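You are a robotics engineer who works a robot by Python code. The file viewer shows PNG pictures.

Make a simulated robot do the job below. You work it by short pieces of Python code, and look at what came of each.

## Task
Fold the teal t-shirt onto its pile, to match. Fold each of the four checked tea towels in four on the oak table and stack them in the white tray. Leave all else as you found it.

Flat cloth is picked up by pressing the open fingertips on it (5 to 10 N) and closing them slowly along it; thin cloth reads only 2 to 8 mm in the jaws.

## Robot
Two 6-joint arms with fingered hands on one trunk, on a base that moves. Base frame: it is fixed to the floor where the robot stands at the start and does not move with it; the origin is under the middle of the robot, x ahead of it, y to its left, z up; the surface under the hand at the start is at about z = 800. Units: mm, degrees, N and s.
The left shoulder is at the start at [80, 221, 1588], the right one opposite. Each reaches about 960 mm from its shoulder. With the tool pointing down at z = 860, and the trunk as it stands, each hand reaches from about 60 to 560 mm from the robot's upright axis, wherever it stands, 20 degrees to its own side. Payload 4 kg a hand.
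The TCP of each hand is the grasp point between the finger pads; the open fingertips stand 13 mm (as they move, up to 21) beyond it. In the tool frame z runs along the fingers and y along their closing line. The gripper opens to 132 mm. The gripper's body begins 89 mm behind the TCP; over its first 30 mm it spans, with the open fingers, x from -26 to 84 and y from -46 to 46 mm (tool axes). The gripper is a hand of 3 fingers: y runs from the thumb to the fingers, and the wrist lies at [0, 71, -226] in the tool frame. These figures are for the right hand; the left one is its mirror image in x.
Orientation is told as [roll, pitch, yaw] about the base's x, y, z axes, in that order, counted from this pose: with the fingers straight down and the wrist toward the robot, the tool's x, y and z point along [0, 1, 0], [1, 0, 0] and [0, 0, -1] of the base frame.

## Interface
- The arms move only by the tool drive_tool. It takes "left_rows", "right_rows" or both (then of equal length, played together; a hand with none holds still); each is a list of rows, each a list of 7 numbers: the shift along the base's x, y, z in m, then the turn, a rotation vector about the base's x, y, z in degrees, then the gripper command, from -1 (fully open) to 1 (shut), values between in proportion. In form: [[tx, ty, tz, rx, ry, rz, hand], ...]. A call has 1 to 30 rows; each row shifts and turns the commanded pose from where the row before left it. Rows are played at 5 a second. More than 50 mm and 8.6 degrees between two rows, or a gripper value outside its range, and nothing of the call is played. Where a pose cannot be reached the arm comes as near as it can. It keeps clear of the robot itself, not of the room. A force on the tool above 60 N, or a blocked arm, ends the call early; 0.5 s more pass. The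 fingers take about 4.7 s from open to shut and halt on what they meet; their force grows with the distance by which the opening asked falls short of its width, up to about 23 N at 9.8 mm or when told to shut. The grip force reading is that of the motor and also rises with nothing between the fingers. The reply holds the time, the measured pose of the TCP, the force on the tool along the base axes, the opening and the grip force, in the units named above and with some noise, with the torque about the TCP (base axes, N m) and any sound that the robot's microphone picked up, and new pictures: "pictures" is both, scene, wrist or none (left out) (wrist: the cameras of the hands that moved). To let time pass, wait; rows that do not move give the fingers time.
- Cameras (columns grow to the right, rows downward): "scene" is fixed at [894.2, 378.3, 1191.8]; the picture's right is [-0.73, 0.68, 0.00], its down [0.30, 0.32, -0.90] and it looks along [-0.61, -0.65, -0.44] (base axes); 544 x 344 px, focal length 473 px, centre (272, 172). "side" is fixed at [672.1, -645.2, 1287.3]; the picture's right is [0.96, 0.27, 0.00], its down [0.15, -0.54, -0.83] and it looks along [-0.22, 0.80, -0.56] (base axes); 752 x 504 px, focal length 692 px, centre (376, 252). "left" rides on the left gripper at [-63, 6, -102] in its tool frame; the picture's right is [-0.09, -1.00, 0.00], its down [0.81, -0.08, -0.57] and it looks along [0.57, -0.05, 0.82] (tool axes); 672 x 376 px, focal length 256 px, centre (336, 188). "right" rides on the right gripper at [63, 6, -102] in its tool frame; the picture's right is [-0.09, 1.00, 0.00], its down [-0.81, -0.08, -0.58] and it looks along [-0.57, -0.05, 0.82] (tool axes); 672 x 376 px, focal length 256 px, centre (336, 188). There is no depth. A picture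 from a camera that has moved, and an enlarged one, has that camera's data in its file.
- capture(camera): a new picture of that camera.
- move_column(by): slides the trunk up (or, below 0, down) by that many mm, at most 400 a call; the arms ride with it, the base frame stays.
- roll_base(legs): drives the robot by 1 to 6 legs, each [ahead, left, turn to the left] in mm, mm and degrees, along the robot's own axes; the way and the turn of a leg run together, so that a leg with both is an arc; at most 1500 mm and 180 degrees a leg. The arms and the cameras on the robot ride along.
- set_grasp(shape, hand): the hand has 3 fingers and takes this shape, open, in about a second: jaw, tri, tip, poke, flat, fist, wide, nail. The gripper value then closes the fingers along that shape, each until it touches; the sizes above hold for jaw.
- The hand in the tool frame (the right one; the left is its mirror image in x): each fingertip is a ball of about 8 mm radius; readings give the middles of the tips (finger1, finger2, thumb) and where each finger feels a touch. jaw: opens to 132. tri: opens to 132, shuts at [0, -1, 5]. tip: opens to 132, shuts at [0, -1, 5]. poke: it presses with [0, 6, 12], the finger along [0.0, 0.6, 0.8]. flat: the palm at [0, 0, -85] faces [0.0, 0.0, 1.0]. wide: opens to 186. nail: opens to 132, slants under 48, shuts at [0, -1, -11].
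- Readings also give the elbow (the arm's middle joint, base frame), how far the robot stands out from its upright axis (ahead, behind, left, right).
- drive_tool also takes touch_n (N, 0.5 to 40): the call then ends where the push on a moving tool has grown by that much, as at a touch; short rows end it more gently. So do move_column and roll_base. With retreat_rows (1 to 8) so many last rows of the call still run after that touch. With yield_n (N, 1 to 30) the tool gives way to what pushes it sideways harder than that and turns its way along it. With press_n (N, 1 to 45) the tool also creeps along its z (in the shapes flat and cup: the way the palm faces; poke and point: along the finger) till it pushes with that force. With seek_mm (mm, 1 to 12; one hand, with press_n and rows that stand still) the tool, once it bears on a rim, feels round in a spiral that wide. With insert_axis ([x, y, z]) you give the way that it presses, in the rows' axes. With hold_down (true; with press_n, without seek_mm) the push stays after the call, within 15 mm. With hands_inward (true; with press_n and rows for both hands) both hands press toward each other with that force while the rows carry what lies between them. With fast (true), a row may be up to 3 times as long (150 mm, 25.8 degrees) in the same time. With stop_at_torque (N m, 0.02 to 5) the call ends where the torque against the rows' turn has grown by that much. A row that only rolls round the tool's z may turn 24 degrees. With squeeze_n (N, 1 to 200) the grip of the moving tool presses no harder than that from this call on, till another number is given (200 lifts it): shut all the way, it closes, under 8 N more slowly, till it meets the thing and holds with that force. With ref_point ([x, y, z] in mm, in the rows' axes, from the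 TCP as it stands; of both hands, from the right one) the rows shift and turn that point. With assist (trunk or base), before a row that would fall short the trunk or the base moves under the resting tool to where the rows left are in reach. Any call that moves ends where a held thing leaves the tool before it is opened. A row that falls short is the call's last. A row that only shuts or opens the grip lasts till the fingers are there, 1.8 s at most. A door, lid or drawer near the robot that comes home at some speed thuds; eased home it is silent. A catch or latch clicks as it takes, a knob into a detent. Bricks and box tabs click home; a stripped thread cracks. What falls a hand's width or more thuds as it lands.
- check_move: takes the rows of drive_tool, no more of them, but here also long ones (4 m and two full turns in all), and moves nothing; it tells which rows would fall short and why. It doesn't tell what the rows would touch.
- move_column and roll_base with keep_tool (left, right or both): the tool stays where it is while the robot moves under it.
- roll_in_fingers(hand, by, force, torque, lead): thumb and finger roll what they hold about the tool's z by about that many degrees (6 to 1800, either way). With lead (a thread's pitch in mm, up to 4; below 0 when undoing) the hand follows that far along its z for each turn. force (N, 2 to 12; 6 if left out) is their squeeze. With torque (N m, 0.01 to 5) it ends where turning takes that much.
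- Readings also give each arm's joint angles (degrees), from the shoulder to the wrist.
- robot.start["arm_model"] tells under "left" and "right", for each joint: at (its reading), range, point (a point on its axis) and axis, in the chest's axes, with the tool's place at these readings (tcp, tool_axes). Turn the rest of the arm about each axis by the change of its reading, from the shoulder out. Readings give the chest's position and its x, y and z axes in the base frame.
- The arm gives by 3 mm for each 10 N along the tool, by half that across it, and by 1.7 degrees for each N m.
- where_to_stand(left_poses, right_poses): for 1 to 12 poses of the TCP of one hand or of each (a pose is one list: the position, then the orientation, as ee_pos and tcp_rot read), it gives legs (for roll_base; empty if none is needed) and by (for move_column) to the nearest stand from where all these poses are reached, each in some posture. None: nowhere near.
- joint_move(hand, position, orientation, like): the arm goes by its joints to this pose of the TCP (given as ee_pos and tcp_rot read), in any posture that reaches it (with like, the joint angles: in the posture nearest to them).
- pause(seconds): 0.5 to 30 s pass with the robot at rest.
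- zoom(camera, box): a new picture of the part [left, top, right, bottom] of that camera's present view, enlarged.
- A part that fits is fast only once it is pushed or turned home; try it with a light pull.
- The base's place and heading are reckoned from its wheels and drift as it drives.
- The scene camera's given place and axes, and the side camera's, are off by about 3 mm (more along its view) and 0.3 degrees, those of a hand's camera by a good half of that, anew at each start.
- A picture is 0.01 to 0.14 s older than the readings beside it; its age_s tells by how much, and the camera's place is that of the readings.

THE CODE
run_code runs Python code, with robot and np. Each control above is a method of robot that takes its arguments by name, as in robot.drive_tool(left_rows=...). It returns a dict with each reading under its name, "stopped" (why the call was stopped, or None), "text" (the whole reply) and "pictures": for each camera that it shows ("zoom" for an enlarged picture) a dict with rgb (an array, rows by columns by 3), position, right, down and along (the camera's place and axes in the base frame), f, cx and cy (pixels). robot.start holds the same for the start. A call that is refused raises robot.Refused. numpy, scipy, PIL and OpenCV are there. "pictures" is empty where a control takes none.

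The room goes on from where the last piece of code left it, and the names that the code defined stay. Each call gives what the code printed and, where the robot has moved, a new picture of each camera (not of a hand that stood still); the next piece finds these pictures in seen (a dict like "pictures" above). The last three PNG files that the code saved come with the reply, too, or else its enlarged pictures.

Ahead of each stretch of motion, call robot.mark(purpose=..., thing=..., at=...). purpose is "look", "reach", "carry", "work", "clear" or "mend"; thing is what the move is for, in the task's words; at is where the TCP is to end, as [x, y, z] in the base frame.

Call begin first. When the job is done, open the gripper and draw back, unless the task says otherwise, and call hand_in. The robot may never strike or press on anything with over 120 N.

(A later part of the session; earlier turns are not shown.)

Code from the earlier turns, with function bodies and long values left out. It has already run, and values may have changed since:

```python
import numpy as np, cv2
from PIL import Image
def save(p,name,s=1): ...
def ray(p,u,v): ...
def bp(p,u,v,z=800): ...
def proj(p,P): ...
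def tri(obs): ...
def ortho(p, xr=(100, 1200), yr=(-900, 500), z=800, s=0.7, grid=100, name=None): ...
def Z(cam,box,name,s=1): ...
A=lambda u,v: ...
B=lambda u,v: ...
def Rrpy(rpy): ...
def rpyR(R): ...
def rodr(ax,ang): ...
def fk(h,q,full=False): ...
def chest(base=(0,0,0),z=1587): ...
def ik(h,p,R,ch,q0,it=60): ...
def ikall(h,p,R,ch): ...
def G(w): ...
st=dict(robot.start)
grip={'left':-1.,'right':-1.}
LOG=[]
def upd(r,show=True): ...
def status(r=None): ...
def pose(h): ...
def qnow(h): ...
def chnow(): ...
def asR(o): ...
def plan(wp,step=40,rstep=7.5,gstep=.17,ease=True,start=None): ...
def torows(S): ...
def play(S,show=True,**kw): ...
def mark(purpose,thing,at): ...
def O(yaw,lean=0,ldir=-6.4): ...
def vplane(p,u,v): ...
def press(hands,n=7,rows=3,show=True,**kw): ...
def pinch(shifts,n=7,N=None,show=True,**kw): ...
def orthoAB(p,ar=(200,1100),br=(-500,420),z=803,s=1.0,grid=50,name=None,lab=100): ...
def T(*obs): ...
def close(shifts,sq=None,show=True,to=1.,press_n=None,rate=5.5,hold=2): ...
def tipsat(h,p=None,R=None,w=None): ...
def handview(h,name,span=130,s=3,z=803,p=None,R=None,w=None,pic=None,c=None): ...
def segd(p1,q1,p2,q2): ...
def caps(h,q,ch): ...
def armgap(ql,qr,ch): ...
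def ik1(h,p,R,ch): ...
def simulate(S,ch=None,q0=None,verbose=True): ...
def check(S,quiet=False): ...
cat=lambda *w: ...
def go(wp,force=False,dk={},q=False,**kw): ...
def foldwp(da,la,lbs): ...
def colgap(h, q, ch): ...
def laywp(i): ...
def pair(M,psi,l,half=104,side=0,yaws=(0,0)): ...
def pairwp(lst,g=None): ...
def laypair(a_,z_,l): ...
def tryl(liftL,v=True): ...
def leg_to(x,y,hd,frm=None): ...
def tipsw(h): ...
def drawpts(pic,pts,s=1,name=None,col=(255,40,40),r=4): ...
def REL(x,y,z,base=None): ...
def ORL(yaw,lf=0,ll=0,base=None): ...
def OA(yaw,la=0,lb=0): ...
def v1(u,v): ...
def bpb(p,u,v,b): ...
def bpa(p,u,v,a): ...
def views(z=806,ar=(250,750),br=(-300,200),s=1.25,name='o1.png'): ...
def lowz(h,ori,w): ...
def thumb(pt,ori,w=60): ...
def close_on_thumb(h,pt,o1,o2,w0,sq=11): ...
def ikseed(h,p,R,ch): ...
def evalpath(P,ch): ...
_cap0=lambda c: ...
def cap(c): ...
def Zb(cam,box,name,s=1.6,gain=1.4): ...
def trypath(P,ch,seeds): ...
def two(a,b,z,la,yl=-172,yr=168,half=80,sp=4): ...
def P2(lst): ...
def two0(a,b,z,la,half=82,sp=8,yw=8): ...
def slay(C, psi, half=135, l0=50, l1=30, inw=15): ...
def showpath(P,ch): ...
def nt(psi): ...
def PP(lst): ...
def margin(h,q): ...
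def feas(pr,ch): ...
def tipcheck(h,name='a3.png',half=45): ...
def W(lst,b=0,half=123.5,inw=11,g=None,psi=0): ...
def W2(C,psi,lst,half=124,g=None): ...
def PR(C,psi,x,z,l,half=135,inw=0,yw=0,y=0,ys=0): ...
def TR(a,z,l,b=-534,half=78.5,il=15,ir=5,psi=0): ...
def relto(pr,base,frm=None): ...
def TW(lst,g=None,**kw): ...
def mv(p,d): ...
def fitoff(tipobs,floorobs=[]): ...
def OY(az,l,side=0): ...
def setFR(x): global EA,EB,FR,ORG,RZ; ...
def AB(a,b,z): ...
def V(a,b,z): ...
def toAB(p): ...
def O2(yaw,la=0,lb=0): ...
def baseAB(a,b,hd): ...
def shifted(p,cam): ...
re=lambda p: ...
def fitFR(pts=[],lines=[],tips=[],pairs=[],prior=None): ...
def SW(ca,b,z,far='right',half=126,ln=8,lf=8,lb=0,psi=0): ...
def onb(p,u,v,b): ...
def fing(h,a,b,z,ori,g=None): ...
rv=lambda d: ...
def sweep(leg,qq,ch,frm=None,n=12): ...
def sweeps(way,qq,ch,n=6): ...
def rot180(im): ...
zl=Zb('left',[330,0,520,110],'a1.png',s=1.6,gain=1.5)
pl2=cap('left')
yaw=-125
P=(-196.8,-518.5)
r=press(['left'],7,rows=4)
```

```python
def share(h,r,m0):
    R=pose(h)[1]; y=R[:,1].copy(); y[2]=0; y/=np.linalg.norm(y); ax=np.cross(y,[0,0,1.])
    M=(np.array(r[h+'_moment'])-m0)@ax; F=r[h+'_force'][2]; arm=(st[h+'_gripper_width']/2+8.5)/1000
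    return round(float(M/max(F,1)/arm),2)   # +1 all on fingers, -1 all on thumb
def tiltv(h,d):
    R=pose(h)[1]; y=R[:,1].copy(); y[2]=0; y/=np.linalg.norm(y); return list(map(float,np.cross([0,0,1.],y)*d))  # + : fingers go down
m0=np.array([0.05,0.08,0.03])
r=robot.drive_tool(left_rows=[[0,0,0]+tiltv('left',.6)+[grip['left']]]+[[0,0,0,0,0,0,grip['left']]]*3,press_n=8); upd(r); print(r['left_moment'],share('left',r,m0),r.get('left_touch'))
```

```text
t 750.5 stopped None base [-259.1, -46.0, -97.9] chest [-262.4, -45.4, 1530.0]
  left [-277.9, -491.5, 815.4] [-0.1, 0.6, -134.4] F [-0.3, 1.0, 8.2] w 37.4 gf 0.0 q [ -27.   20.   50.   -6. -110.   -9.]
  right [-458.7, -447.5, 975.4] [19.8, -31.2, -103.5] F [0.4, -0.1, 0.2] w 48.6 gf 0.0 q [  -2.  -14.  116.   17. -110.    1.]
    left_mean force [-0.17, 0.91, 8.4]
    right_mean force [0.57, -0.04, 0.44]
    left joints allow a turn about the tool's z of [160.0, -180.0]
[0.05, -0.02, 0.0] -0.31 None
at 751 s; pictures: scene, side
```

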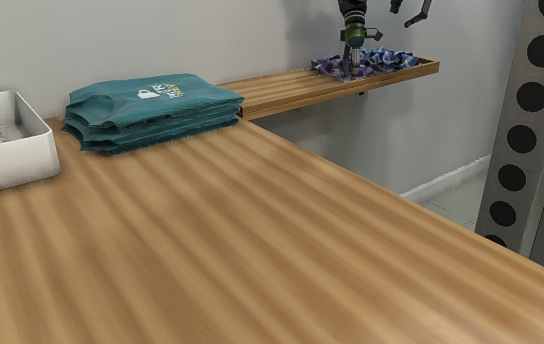

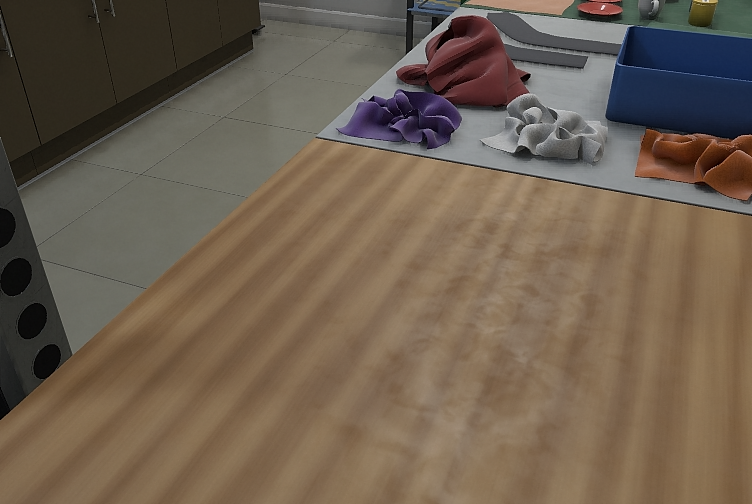

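```python
r=close({'left':[0,0,0]},sq=12,press_n=8); print(r['left_moment'])
a=Zb('left',[200,40,480,260],'a1.png',s=1.5,gain=1.5)
zr2=Zb('right',[170,0,370,125],'a2.png',s=1.4,gain=1.9)
```

```text
(stop while closing) [7.2]
t 754.6 stopped None base [-259.1, -46.0, -97.9] chest [-262.4, -45.3, 1530.0]
  left [-278.8, -493.6, 812.1] [-0.1, 0.3, -134.3] F [-0.8, 0.2, 8.1] w 3.1 gf 11.7 q [ -27.   21.   48.   -6. -109.   -9.]
  right [-458.7, -447.4, 975.5] [19.8, -31.3, -103.5] F [0.6, 0.0, 0.3] w 48.6 gf 0.1 q [  -2.  -14.  116.   17. -110.    1.]
    left_mean force [-0.58, 0.24, 8.17]
    right_mean force [0.75, -0.03, 0.39]
    left joints allow a turn about the tool's z of [160.0, -180.0]
  tips left [[-11.1, 3.9, 1.6], [11.6, 4.2, 1.1], [-0.3, -4.1, 1.4]]
[0.06, 0.02, 0.01]
at 755 s; pictures: scene, left, side, a1.png, a2.png
```

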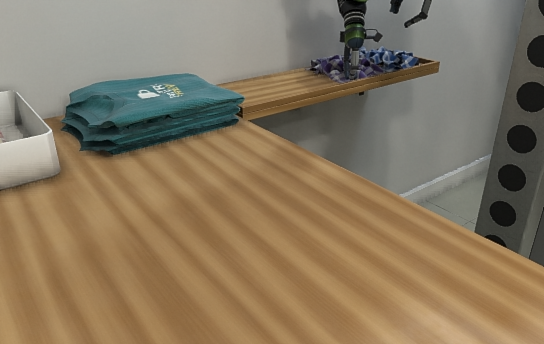

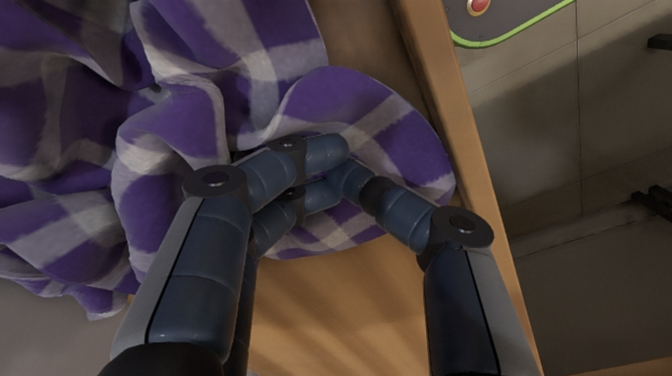

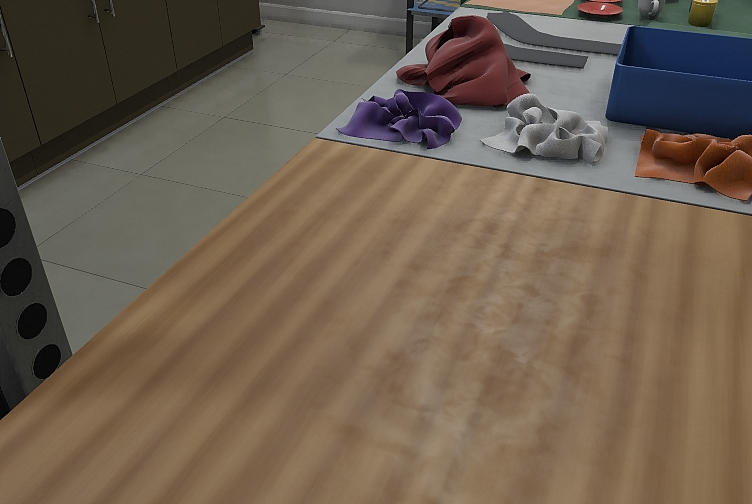

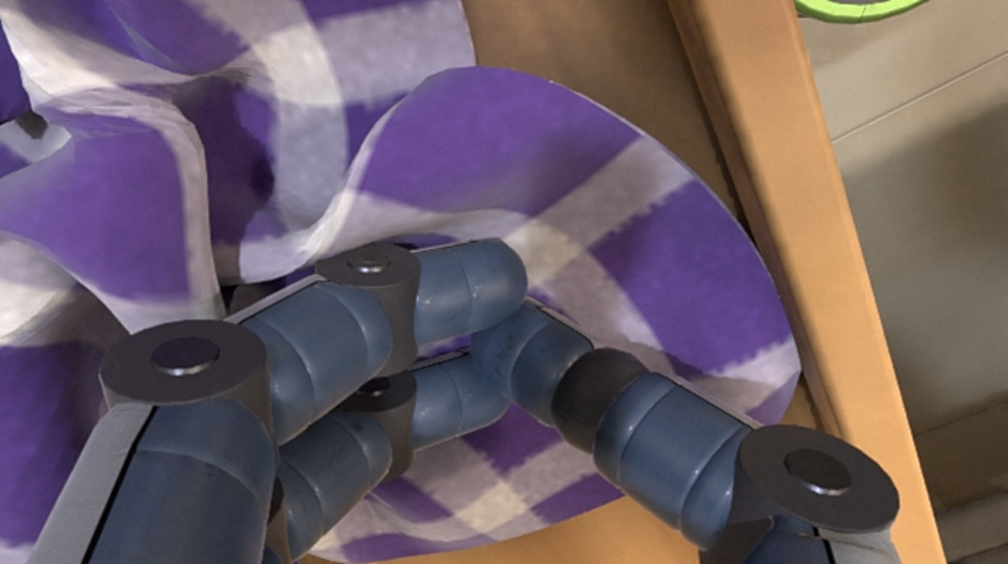

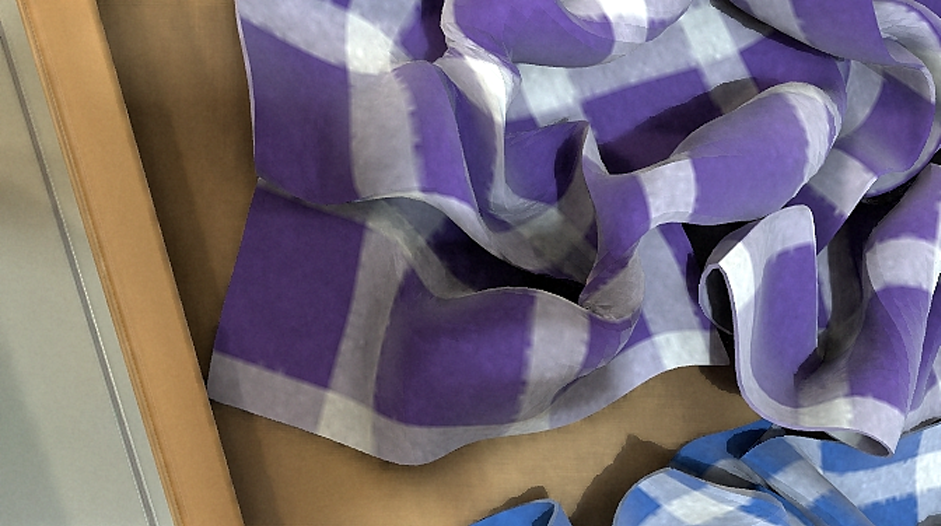

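```python
mark('mend','purple tea towel',AB(-197,-515,862))
r=go({'left':[(AB(-197.5,-519,828),OY(-125,2),G(8)),(AB(-190,-512,865),OY(-118,12),G(50))]},step=14,q=True)
pl3=cap('left')
handview('left','a1.png',span=90,s=4,z=812,pic=pl3)
zl3=Zb('left',[160,0,500,230],'a2.png',s=1.8,gain=1.4)
zc3=Zb('scene',[325,50,380,88],'a3.png',s=1.8,gain=1.5)
```

```text
t 756.4 stopped None base [-259.1, -46.0, -97.9] chest [-262.0, -46.0, 1530.0]
  left [-268.1, -484.6, 862.7] [0.0, -12.0, -127.4] F [-0.4, 0.1, 0.5] w 49.1 gf 0.0 q [ -25.    6.   80.   -2. -114.   -5.]
  right [-458.4, -447.9, 975.5] [19.8, -31.2, -103.5] F [0.7, 0.1, 0.3] w 48.6 gf 0.1 q [  -2.  -14.  116.   17. -110.    1.]
    left joints allow a turn about the tool's z of [170.0, -180.0]
at 756 s; pictures: scene, left, side, a1.png, a2.png, a3.png
```

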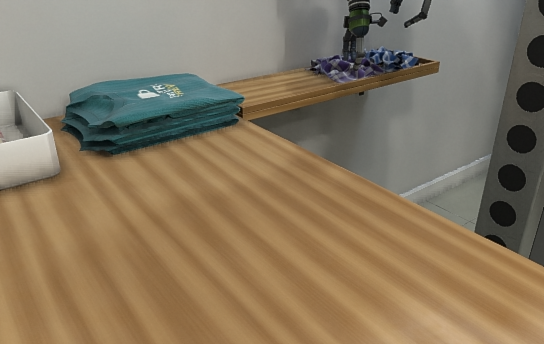

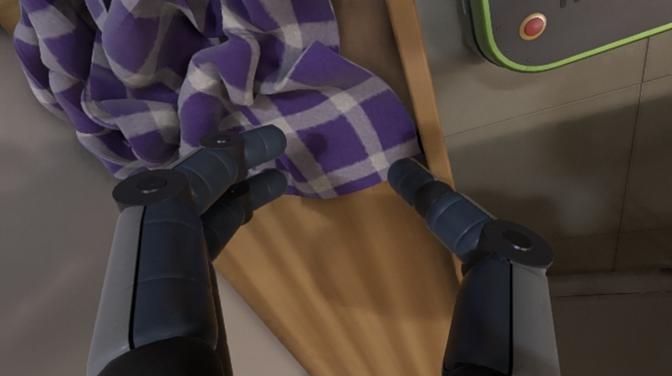

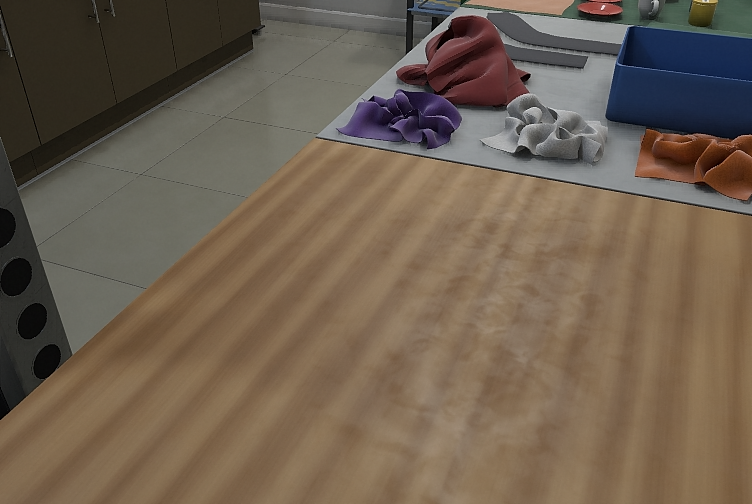

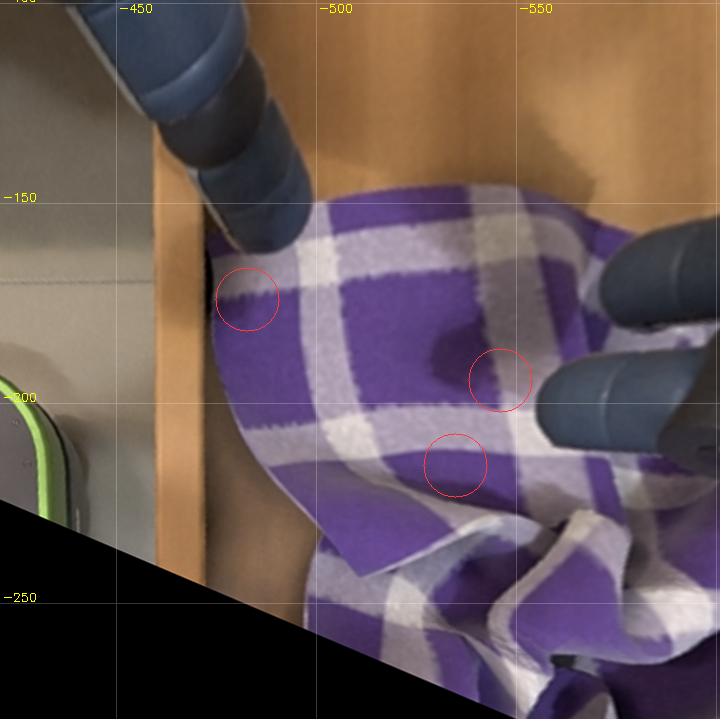

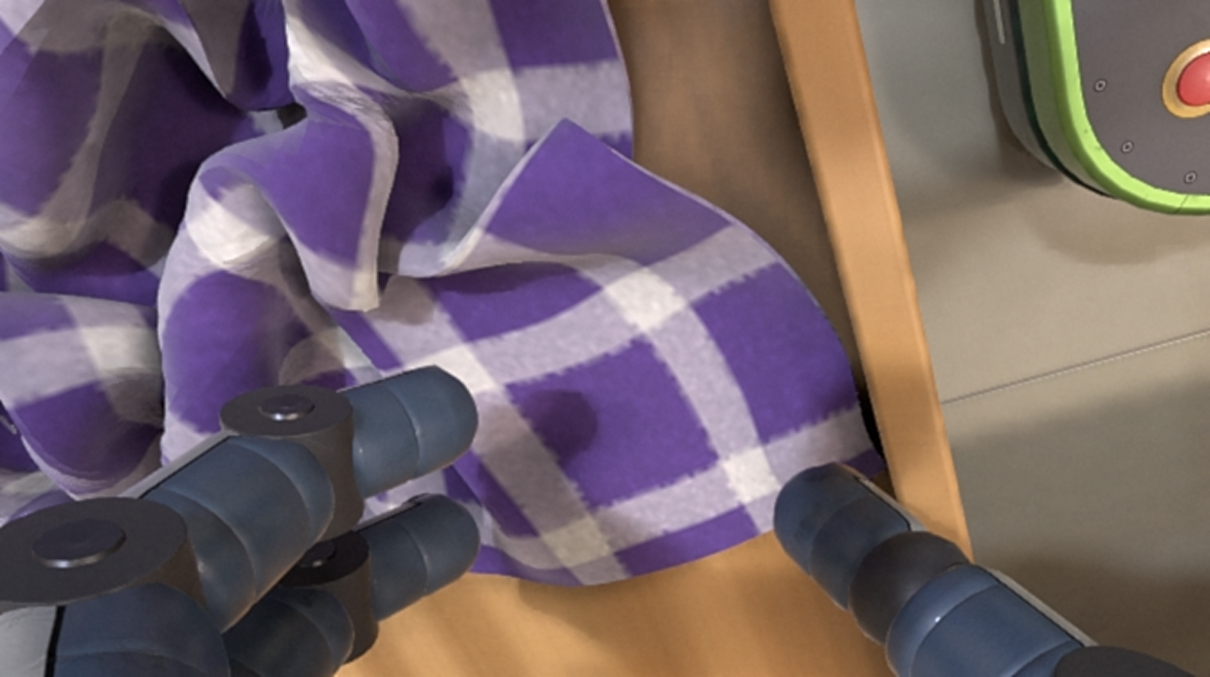

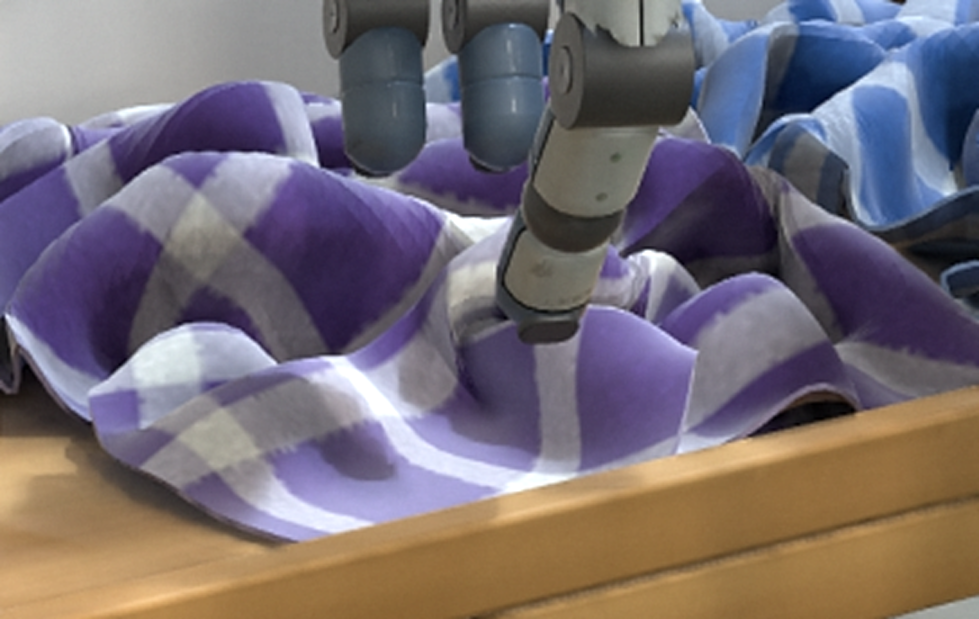

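```python
yaw=-100; n_,t_=nt(yaw); w0=46
Pth=np.array([-174.,-498.]); P=Pth+n_*(w0/2+9)
print(P,[toAB(t).round() for t in tipsat('left',AB(*P,815),OY(yaw,0),w0)])
r=go({'left':[(AB(*(P+n_*4),842),OY(yaw,6),G(w0+6)),(AB(*P,828),OY(yaw,2),G(w0)),(AB(*P,818),OY(yaw,-.6),G(w0))]},step=12,q=True); m0=np.array(r['left_moment']); print(m0)
r=press(['left'],8,rows=5); print(r['left_moment'],share('left',r,m0),r.get('left_touch'))
a=Zb('left',[200,40,480,260],'a1.png',s=1.5,gain=1.5)
```

```text
[-179.6 -529.5] [array([-173., -563.,  810.]), array([-197., -558.,  810.]), array([-174., -498.,  811.])]
t 758.0 stopped None base [-259.1, -46.0, -97.9] chest [-262.2, -46.7, 1530.0]
  left [-261.9, -504.8, 817.6] [-0.1, 0.5, -109.6] F [0.2, 0.3, 0.6] w 46.1 gf 0.1 q [ -21.   20.   50.    7. -111.   10.]
  right [-458.5, -447.9, 975.5] [19.8, -31.2, -103.5] F [0.8, 0.1, 0.1] w 48.6 gf 0.1 q [  -2.  -14.  116.   17. -110.    1.]
    left joints allow a turn about the tool's z of [180.0, -160.0]
[-0.  0.  0.]
t 759.9 stopped None base [-259.1, -46.0, -97.9] chest [-262.0, -45.4, 1530.0]
  left [-262.1, -504.6, 815.2] [-0.1, 0.1, -109.6] F [0.9, 1.4, 8.7] w 46.3 gf 0.1 q [ -21.   21.   50.    6. -110.    9.]
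  right [-458.4, -447.5, 975.7] [19.8, -31.3, -103.5] F [0.6, 0.2, 0.3] w 48.6 gf 0.1 q [  -2.  -14.  116.   17. -110.    1.]
    left_mean force [0.3, 0.55, 6.48]
    right_mean force [0.62, 0.07, 0.36]
    left joints allow a turn about the tool's z of [180.0, -160.0]
[-0.23, 0.09, 0.05] 0.72 None
at 760 s; pictures: scene, left, side, a1.png
```

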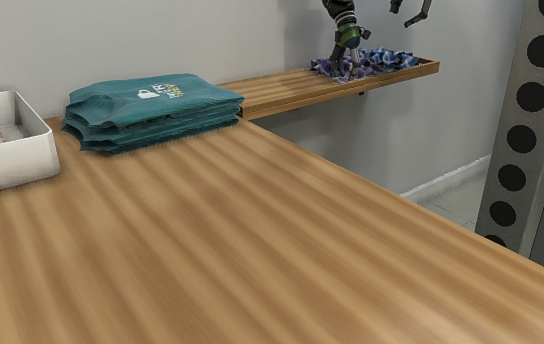

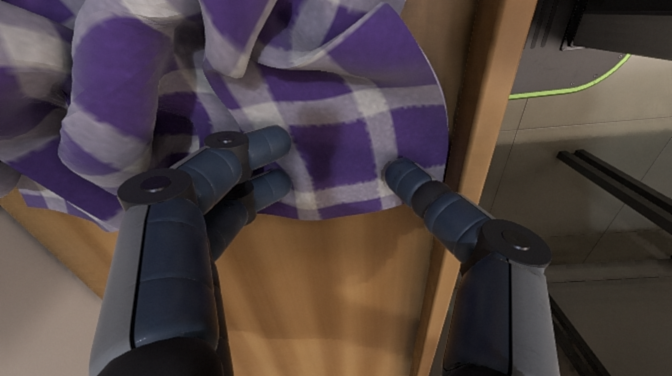

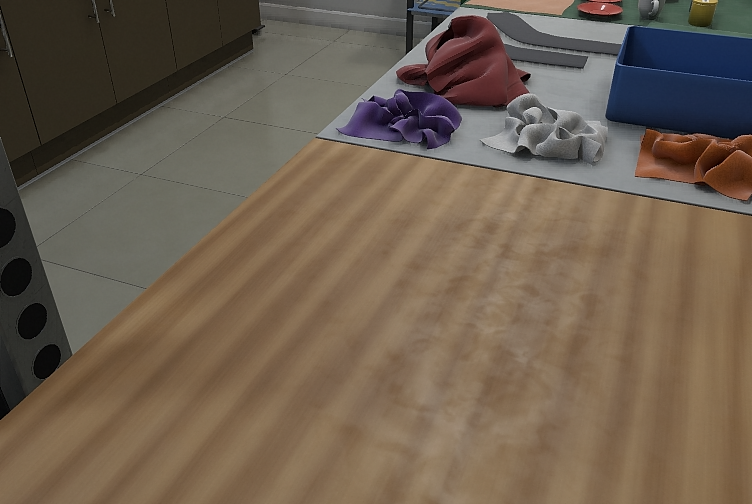

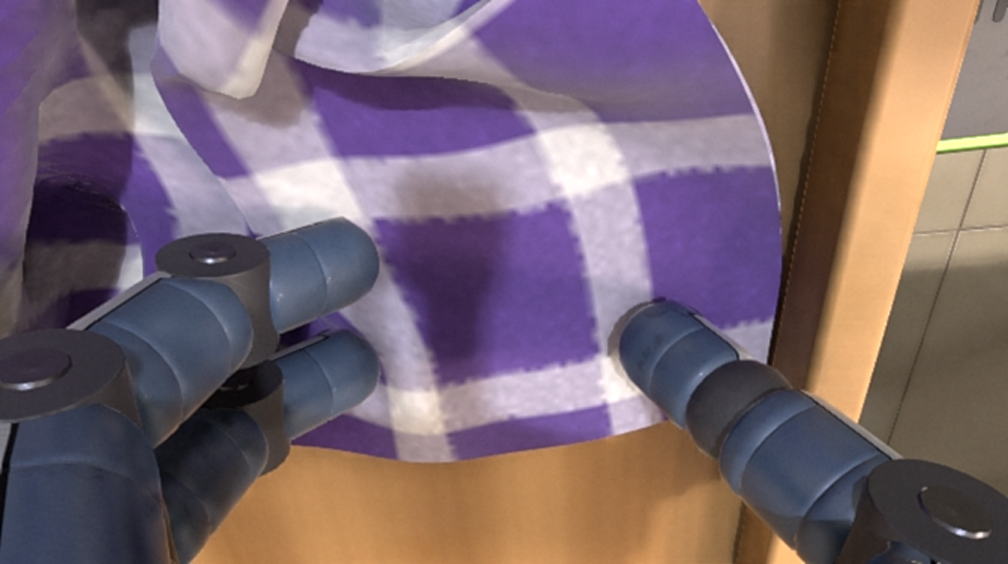

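```python
def closeto(h,ws,sh=0.,tilt=0.,n=8,sq=12):
    R=pose(h)[1]; y=R[:,1].copy(); y[2]=0; y/=np.linalg.norm(y); rows=[]; w=(1-grip[h])*66
    if tilt: rows.append([0,0,0]+tiltv(h,tilt)+[grip[h]])
    for x in ws: rows.append(list(map(float,-y*sh*(w-x)/2000))+[0,0,0,G(x)]); w=x
    rows.append([0,0,0,0,0,0,G(w)])
    r=robot.drive_tool(**{h+'_rows':rows},press_n=n,squeeze_n=sq); upd(r); grip[h]=G(w); return r
r=closeto('left',[42,38,34,30,26],sh=.7,tilt=-.3); print(r['left_moment'],share('left',r,m0),r.get('left_touch'))
a=Zb('left',[200,40,480,260],'a1.png',s=1.5,gain=1.5)
```

```text
t 761.9 stopped None base [-259.1, -46.0, -97.9] chest [-262.2, -45.9, 1530.0]
  left [-260.2, -499.0, 813.9] [-0.1, 0.2, -109.6] F [-0.3, -2.1, 7.5] w 22.5 gf 1.8 q [ -21.   19.   51.    7. -110.   10.]
  right [-458.5, -447.6, 975.6] [19.8, -31.2, -103.5] F [0.5, 0.2, 0.4] w 48.6 gf 0.1 q [  -2.  -14.  116.   17. -110.    1.]
    left joints allow a turn about the tool's z of [180.0, -160.0]
[0.01, 0.0, 0.02] -0.39 None
at 762 s; pictures: scene, left, side, a1.png
```

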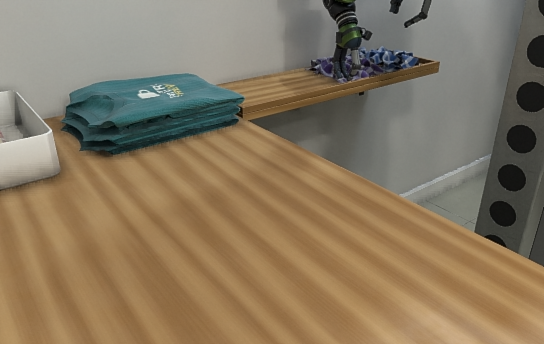

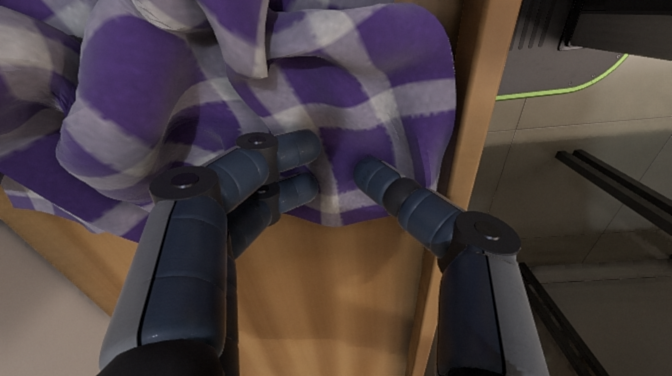

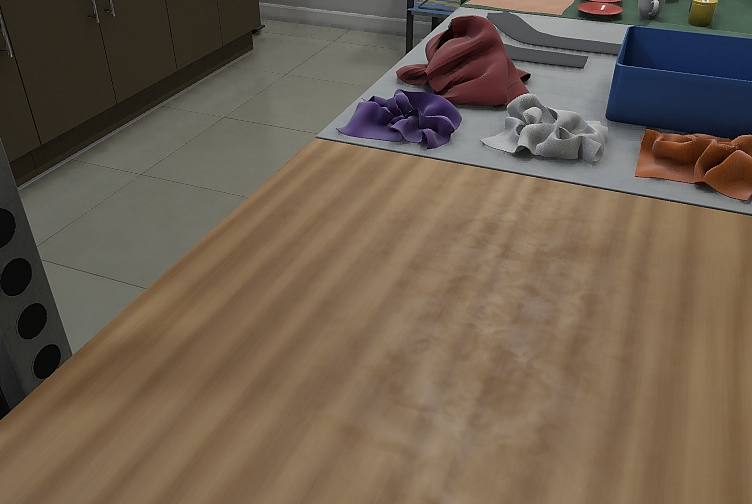

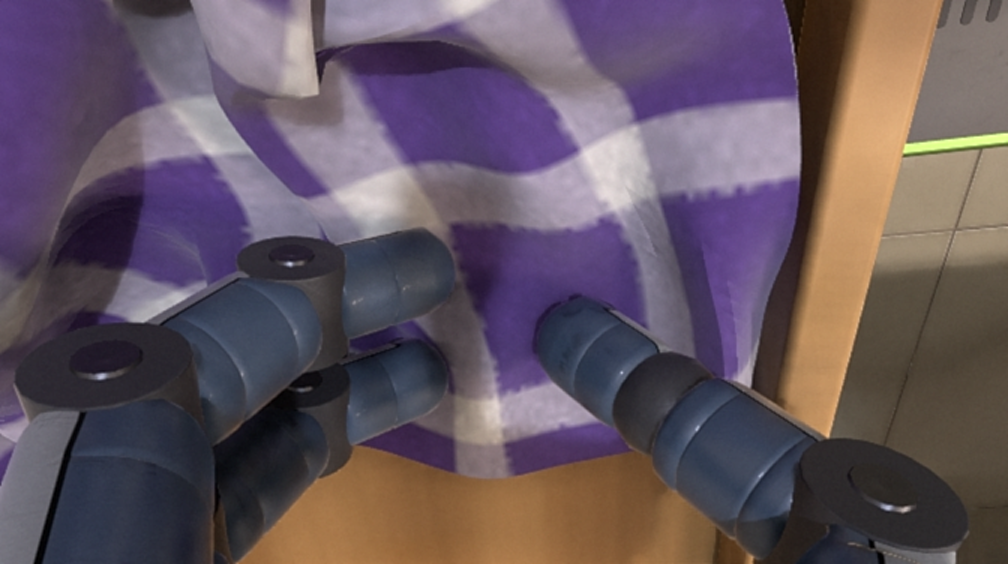

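```python
def tipsnow(h):
    p,R=pose(h); return np.array([toAB(p+R@np.array(t)) for t in st[h+'_fingertips']]).round(1)
print(tipsnow('left'),st['left_fingertips'])
for L in LOG[-14:]:
    if 'left_fingertips' in L:
        R=asR(L['left_tcp_rot']); p=np.array(L['left_ee_pos']); print(L['t'],L['left_gripper_width'],[(p+R@np.array(t))[2].round(1) for t in L['left_fingertips']],L['left_force'],L.get('left_moment'),L.get('left_touch'))
zc3=Zb('scene',[325,50,380,88],'a3.png',s=1.8,gain=1.5)
```

```text
[[-193.6 -538.4  810.3]
 [-170.1 -542.9  810.1]
 [-176.5 -508.2  811.1]] [[-11.9, 16.9, 3.6], [12.0, 17.2, 3.7], [-0.4, -15.9, 2.9]]
734.9 10.6 [843.9, 837.6, 837.1] [-0.2, -0.8, 0.7] [0.1, 0.01, 0.02] None
738.0 23.0 [999.8, 993.0, 975.8] [-0.3, 0.3, 1.0] [0.06, 0.08, -0.03] None
740.2 50.4 [991.8, 985.2, 954.2] [-0.8, -1.2, 2.0] [0.33, 0.02, 0.11] None
744.8 50.4 [991.3, 984.7, 953.7] [-0.5, 1.0, 1.4] [-0.01, -0.14, 0.08] None
746.9 42.3 [849.1, 849.9, 843.0] [-0.2, 0.6, 0.2] [-0.05, -0.03, 0.03] None
748.2 38.3 [813.7, 814.4, 814.8] [0.3, -0.2, 0.7] [0.05, 0.08, 0.03] None
749.3 38.9 [810.0, 810.7, 811.1] [-0.3, 0.4, 4.0] [0.07, -0.1, 0.0] None
750.5 37.4 [809.7, 810.4, 811.6] [-0.3, 1.0, 8.2] [0.05, -0.02, 0.0] None
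753.1 7.2 [809.3, 809.3, 811.1] [-0.5, -0.6, 2.0] [0.03, 0.02, 0.02] None
754.6 3.1 [810.5, 811.0, 810.7] [-0.8, 0.2, 8.1] [0.06, 0.02, 0.01] None
756.4 49.1 [864.7, 864.4, 852.1] [-0.4, 0.1, 0.5] [0.01, -0.09, -0.01] None
758.0 46.1 [812.4, 812.5, 813.9] [0.2, 0.3, 0.6] [-0.04, 0.03, 0.03] None
759.9 46.3 [810.2, 810.3, 811.3] [0.9, 1.4, 8.7] [-0.23, 0.09, 0.05] None
761.9 22.5 [810.3, 810.1, 811.1] [-0.3, -2.1, 7.5] [0.01, 0.0, 0.02] None
at 762 s; pictures: a3.png
```

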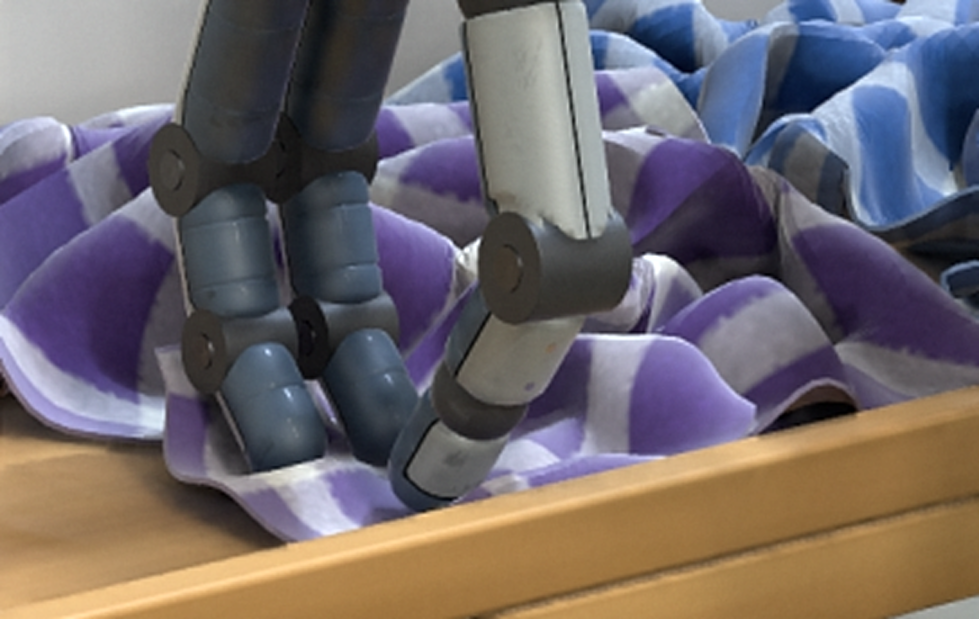

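```python
mark('mend','purple tea towel',AB(-170,-575,900))
r=go({'left':[(AB(-180,-523,835),OY(-100,4),G(24)),(AB(-172,-548,880),OY(-96,16,-4),G(30)),(AB(-150,-585,905),OY(-90,22,-8),G(32))]},step=20,q=True)
pl4=cap('left'); pr4=cap('right')
zl4=Zb('left',[170,0,520,200],'a1.png',s=1.9,gain=1.4)
zr4=Zb('right',[190,0,430,135],'a2.png',s=1.9,gain=1.9)
zc4=Zb('scene',[306,48,372,88],'a3.png',s=2.2,gain=1.5)
```

```text
t 764.2 stopped None base [-259.1, -46.0, -97.9] chest [-261.8, -46.1, 1530.0]
  left [-240.8, -562.6, 902.4] [-8.3, -21.9, -97.6] F [0.0, 0.2, 1.1] w 32.4 gf 0.0 q [ -13.    6.   86.   11. -108.   11.]
  right [-458.3, -447.7, 975.6] [19.8, -31.2, -103.5] F [0.6, -0.1, 0.8] w 48.6 gf 0.1 q [  -2.  -14.  116.   17. -110.    1.]
    left joints allow a turn about the tool's z of [180.0, -150.0]
at 764 s; pictures: scene, left, side, a1.png, a2.png, a3.png
```

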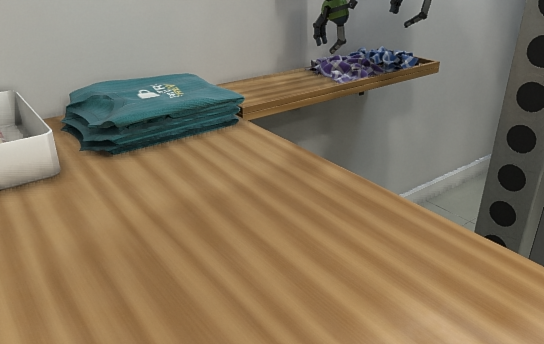

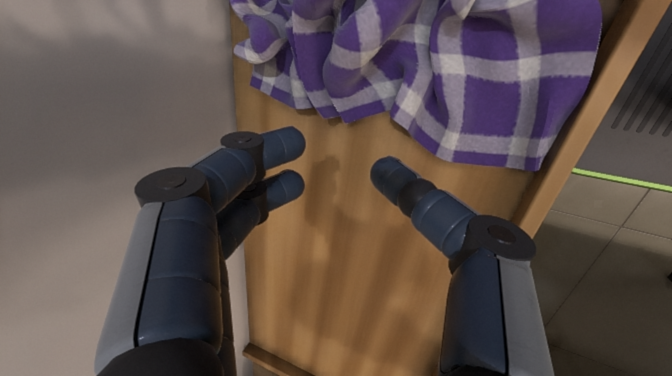

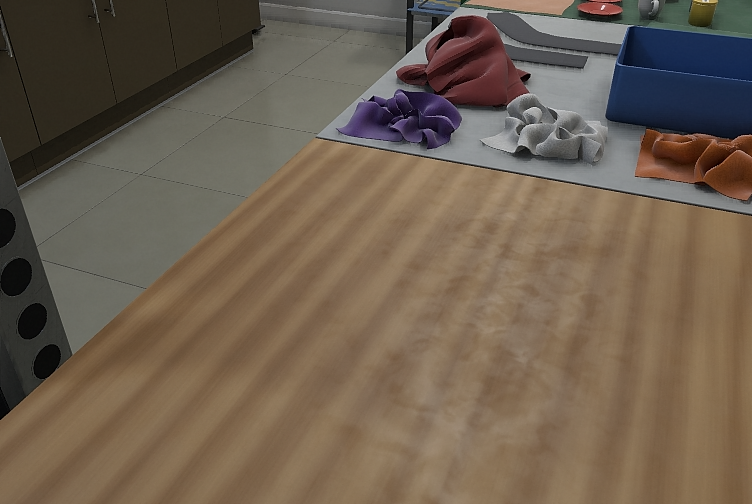

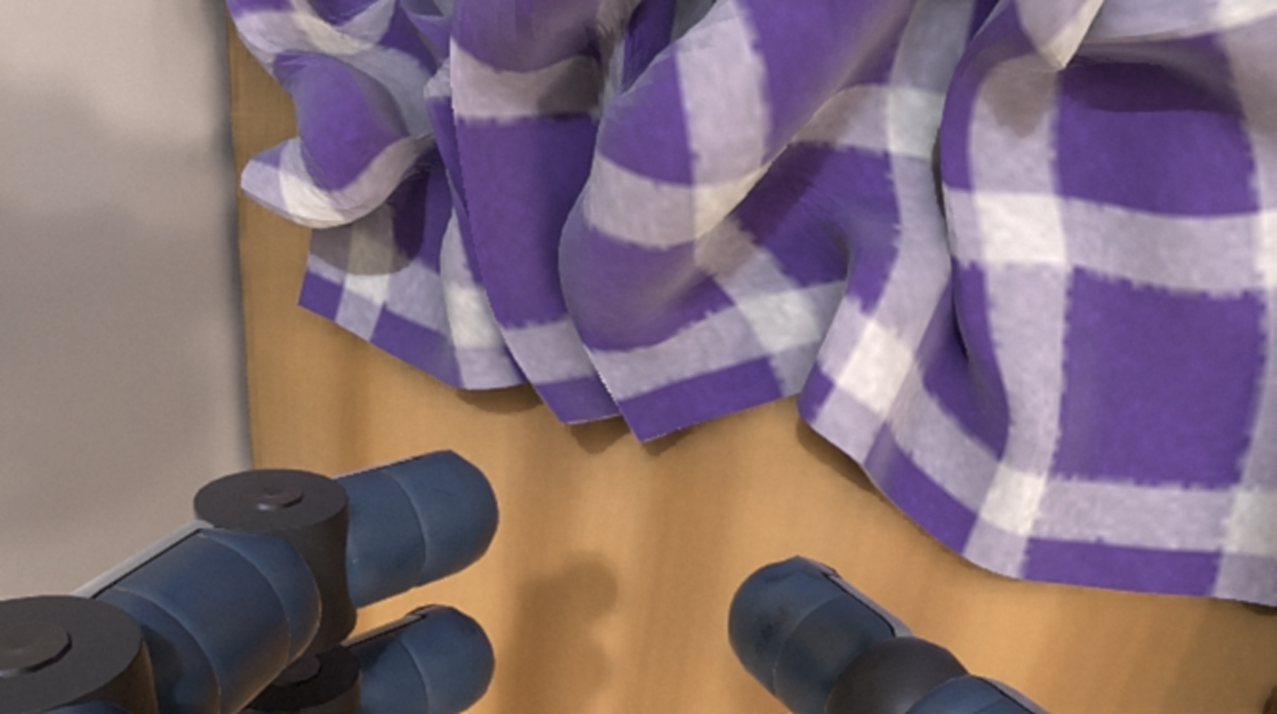

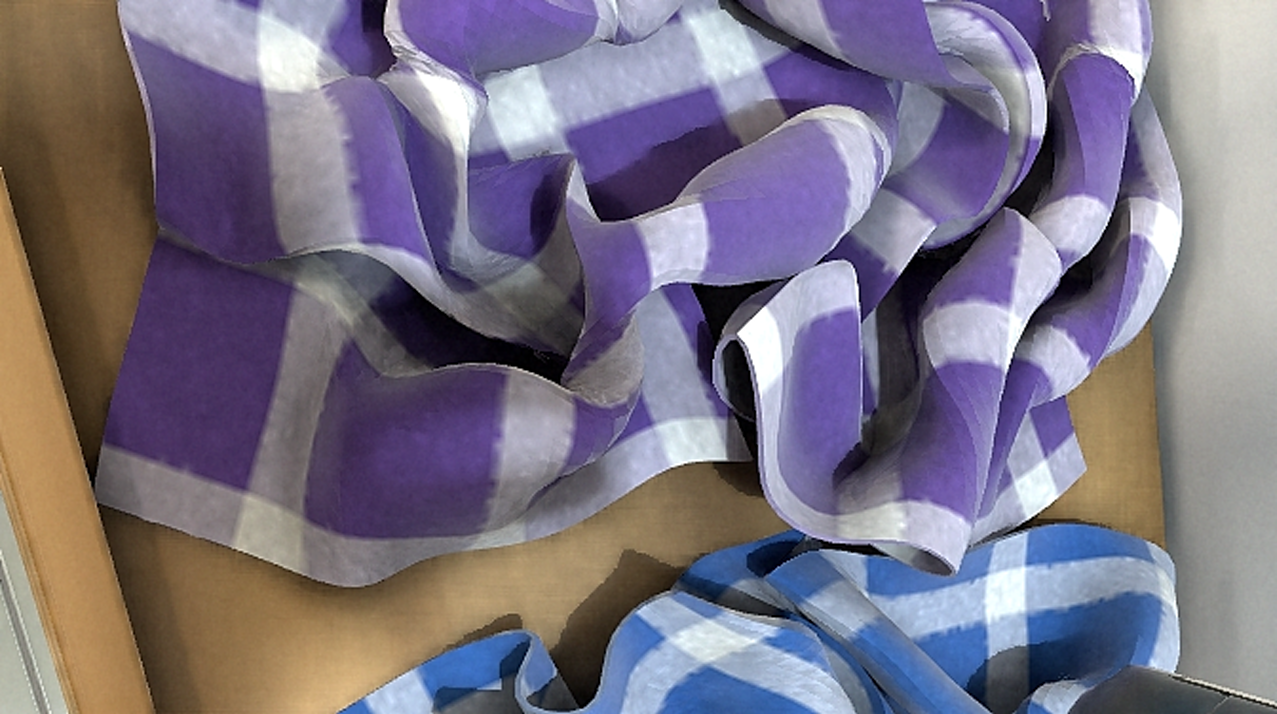

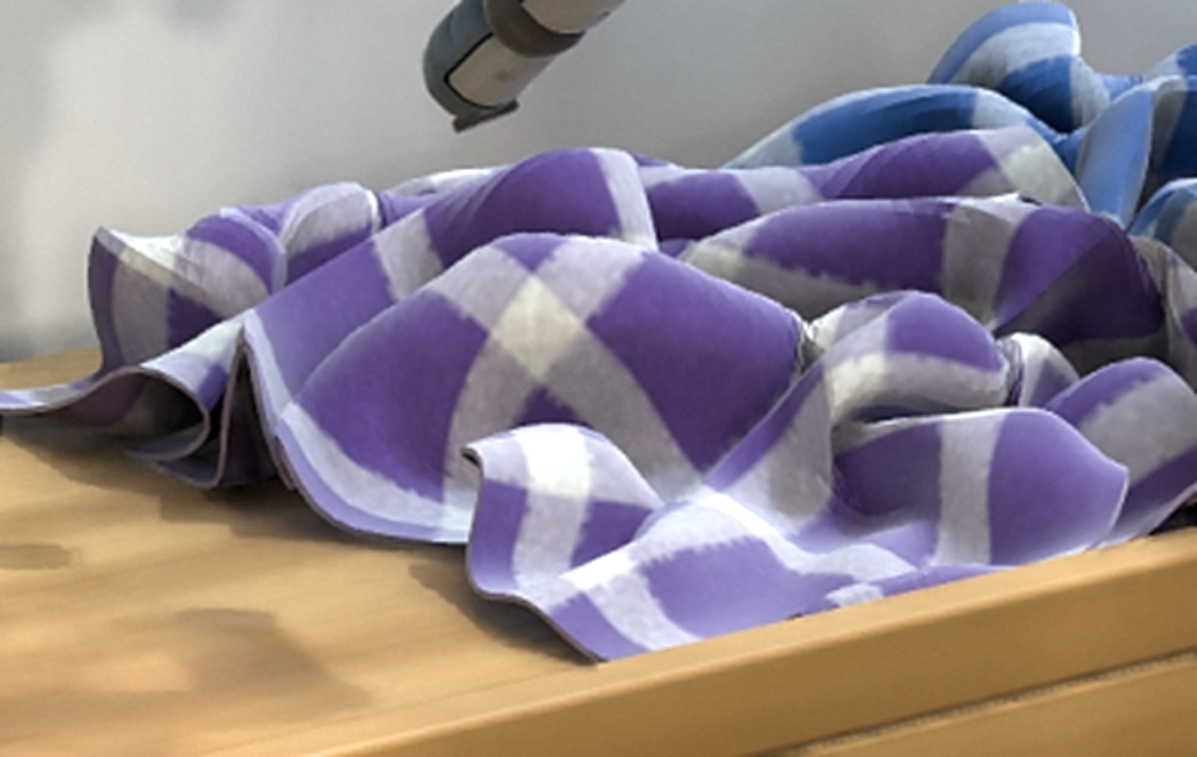

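```python
ch=chnow()
lp=(AB(-70,-500,990),OY(-90,36,-12))
for yaw in (-160,-180,-200):
    for z,l in ((890,18),(835,8),(825,0)):
        o=OA(yaw,0,-l); print(yaw,z,feas({'left':lp,'right':(AB(-315,-540,z),o)},ch))
mark('reach','purple tea towel',AB(-312,-540,830))
wp={'left':[(AB(-110,-545,955),OY(-90,30,-10),None),(lp[0],lp[1],G(44))],'right':[(AB(-345,-520,935),OA(-135,10,-26),G(40)),(AB(-318,-535,890),OA(-180,0,-16),G(30))]}
S=plan(wp,step=35); simulate(S); check(S)
```

```text
-160 890 (155, 66, 6)
-160 835 (184, 66, 6)
-160 825 (194, 66, 6)
-180 890 (155, 66, 6)
-180 835 (184, 66, 6)
-180 825 (195, 66, 6)
-200 890 (155, 66, 6)
-200 835 (176, 66, 6)
-200 825 (184, 66, 6)
left n 14 maxerr 0.1@1 qmin [ -13.  -15.   85.   11. -110.   -3.] qmax [   1.    7.  120.   11. -108.   11.] dq 4 elbow z 1153
right n 14 maxerr 0.0@0 qmin [ -14.  -13.   97.   17. -110.    1.] qmax [ -2.  -8. 116.  39. -67.  91.] dq 8 elbow z 1154
  arm gap 110@5
every row is in reach
at 764 s; pictures: scene, side
```

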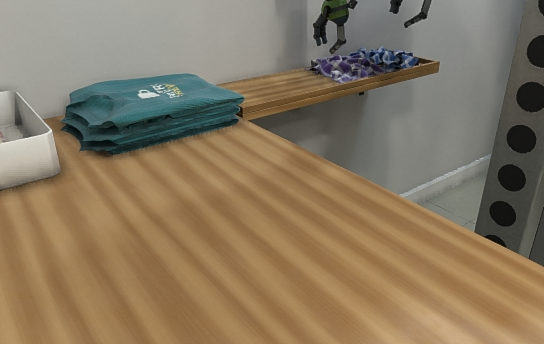

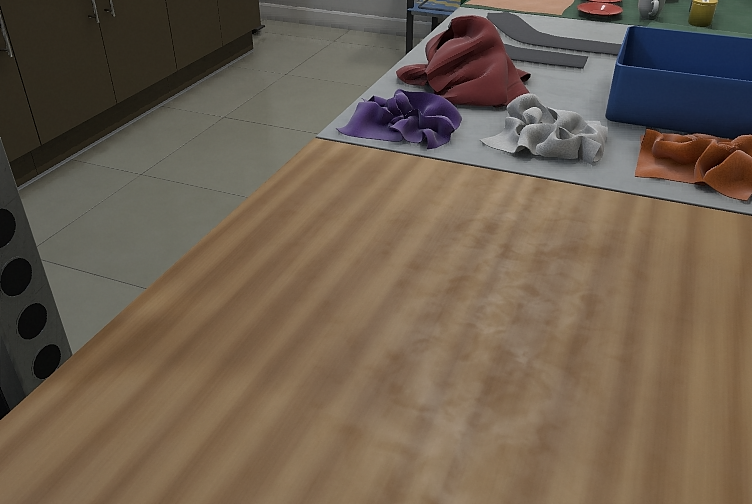

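```python
r=play(S)
pr5=cap('right')
zr5=Zb('right',[190,0,490,200],'a1.png',s=1.9,gain=1.9)
zc5=Zb('scene',[340,50,390,84],'a3.png',s=1.8,gain=1.6)
```

```text
t 768.1 stopped None base [-259.1, -46.0, -97.9] chest [-261.2, -45.6, 1530.0]
  left [-149.7, -493.4, 990.1] [-13.8, -35.7, -95.1] F [-0.9, 0.4, 0.9] w 43.4 gf 0.1 q [   0.  -16.  121.   11. -109.   -3.]
  right [-399.1, -487.1, 890.2] [16.0, -0.2, 170.7] F [-0.2, 0.3, 0.3] w 31.7 gf 0.1 q [-14.  -9.  97.  38. -67.  91.]
    left joints allow a turn about the tool's z of [160.0, -90.0]
    right joints allow a turn about the tool's z of [60.0, -100.0]
at 768 s; pictures: scene, right, left, side, a1.png, a3.png
```

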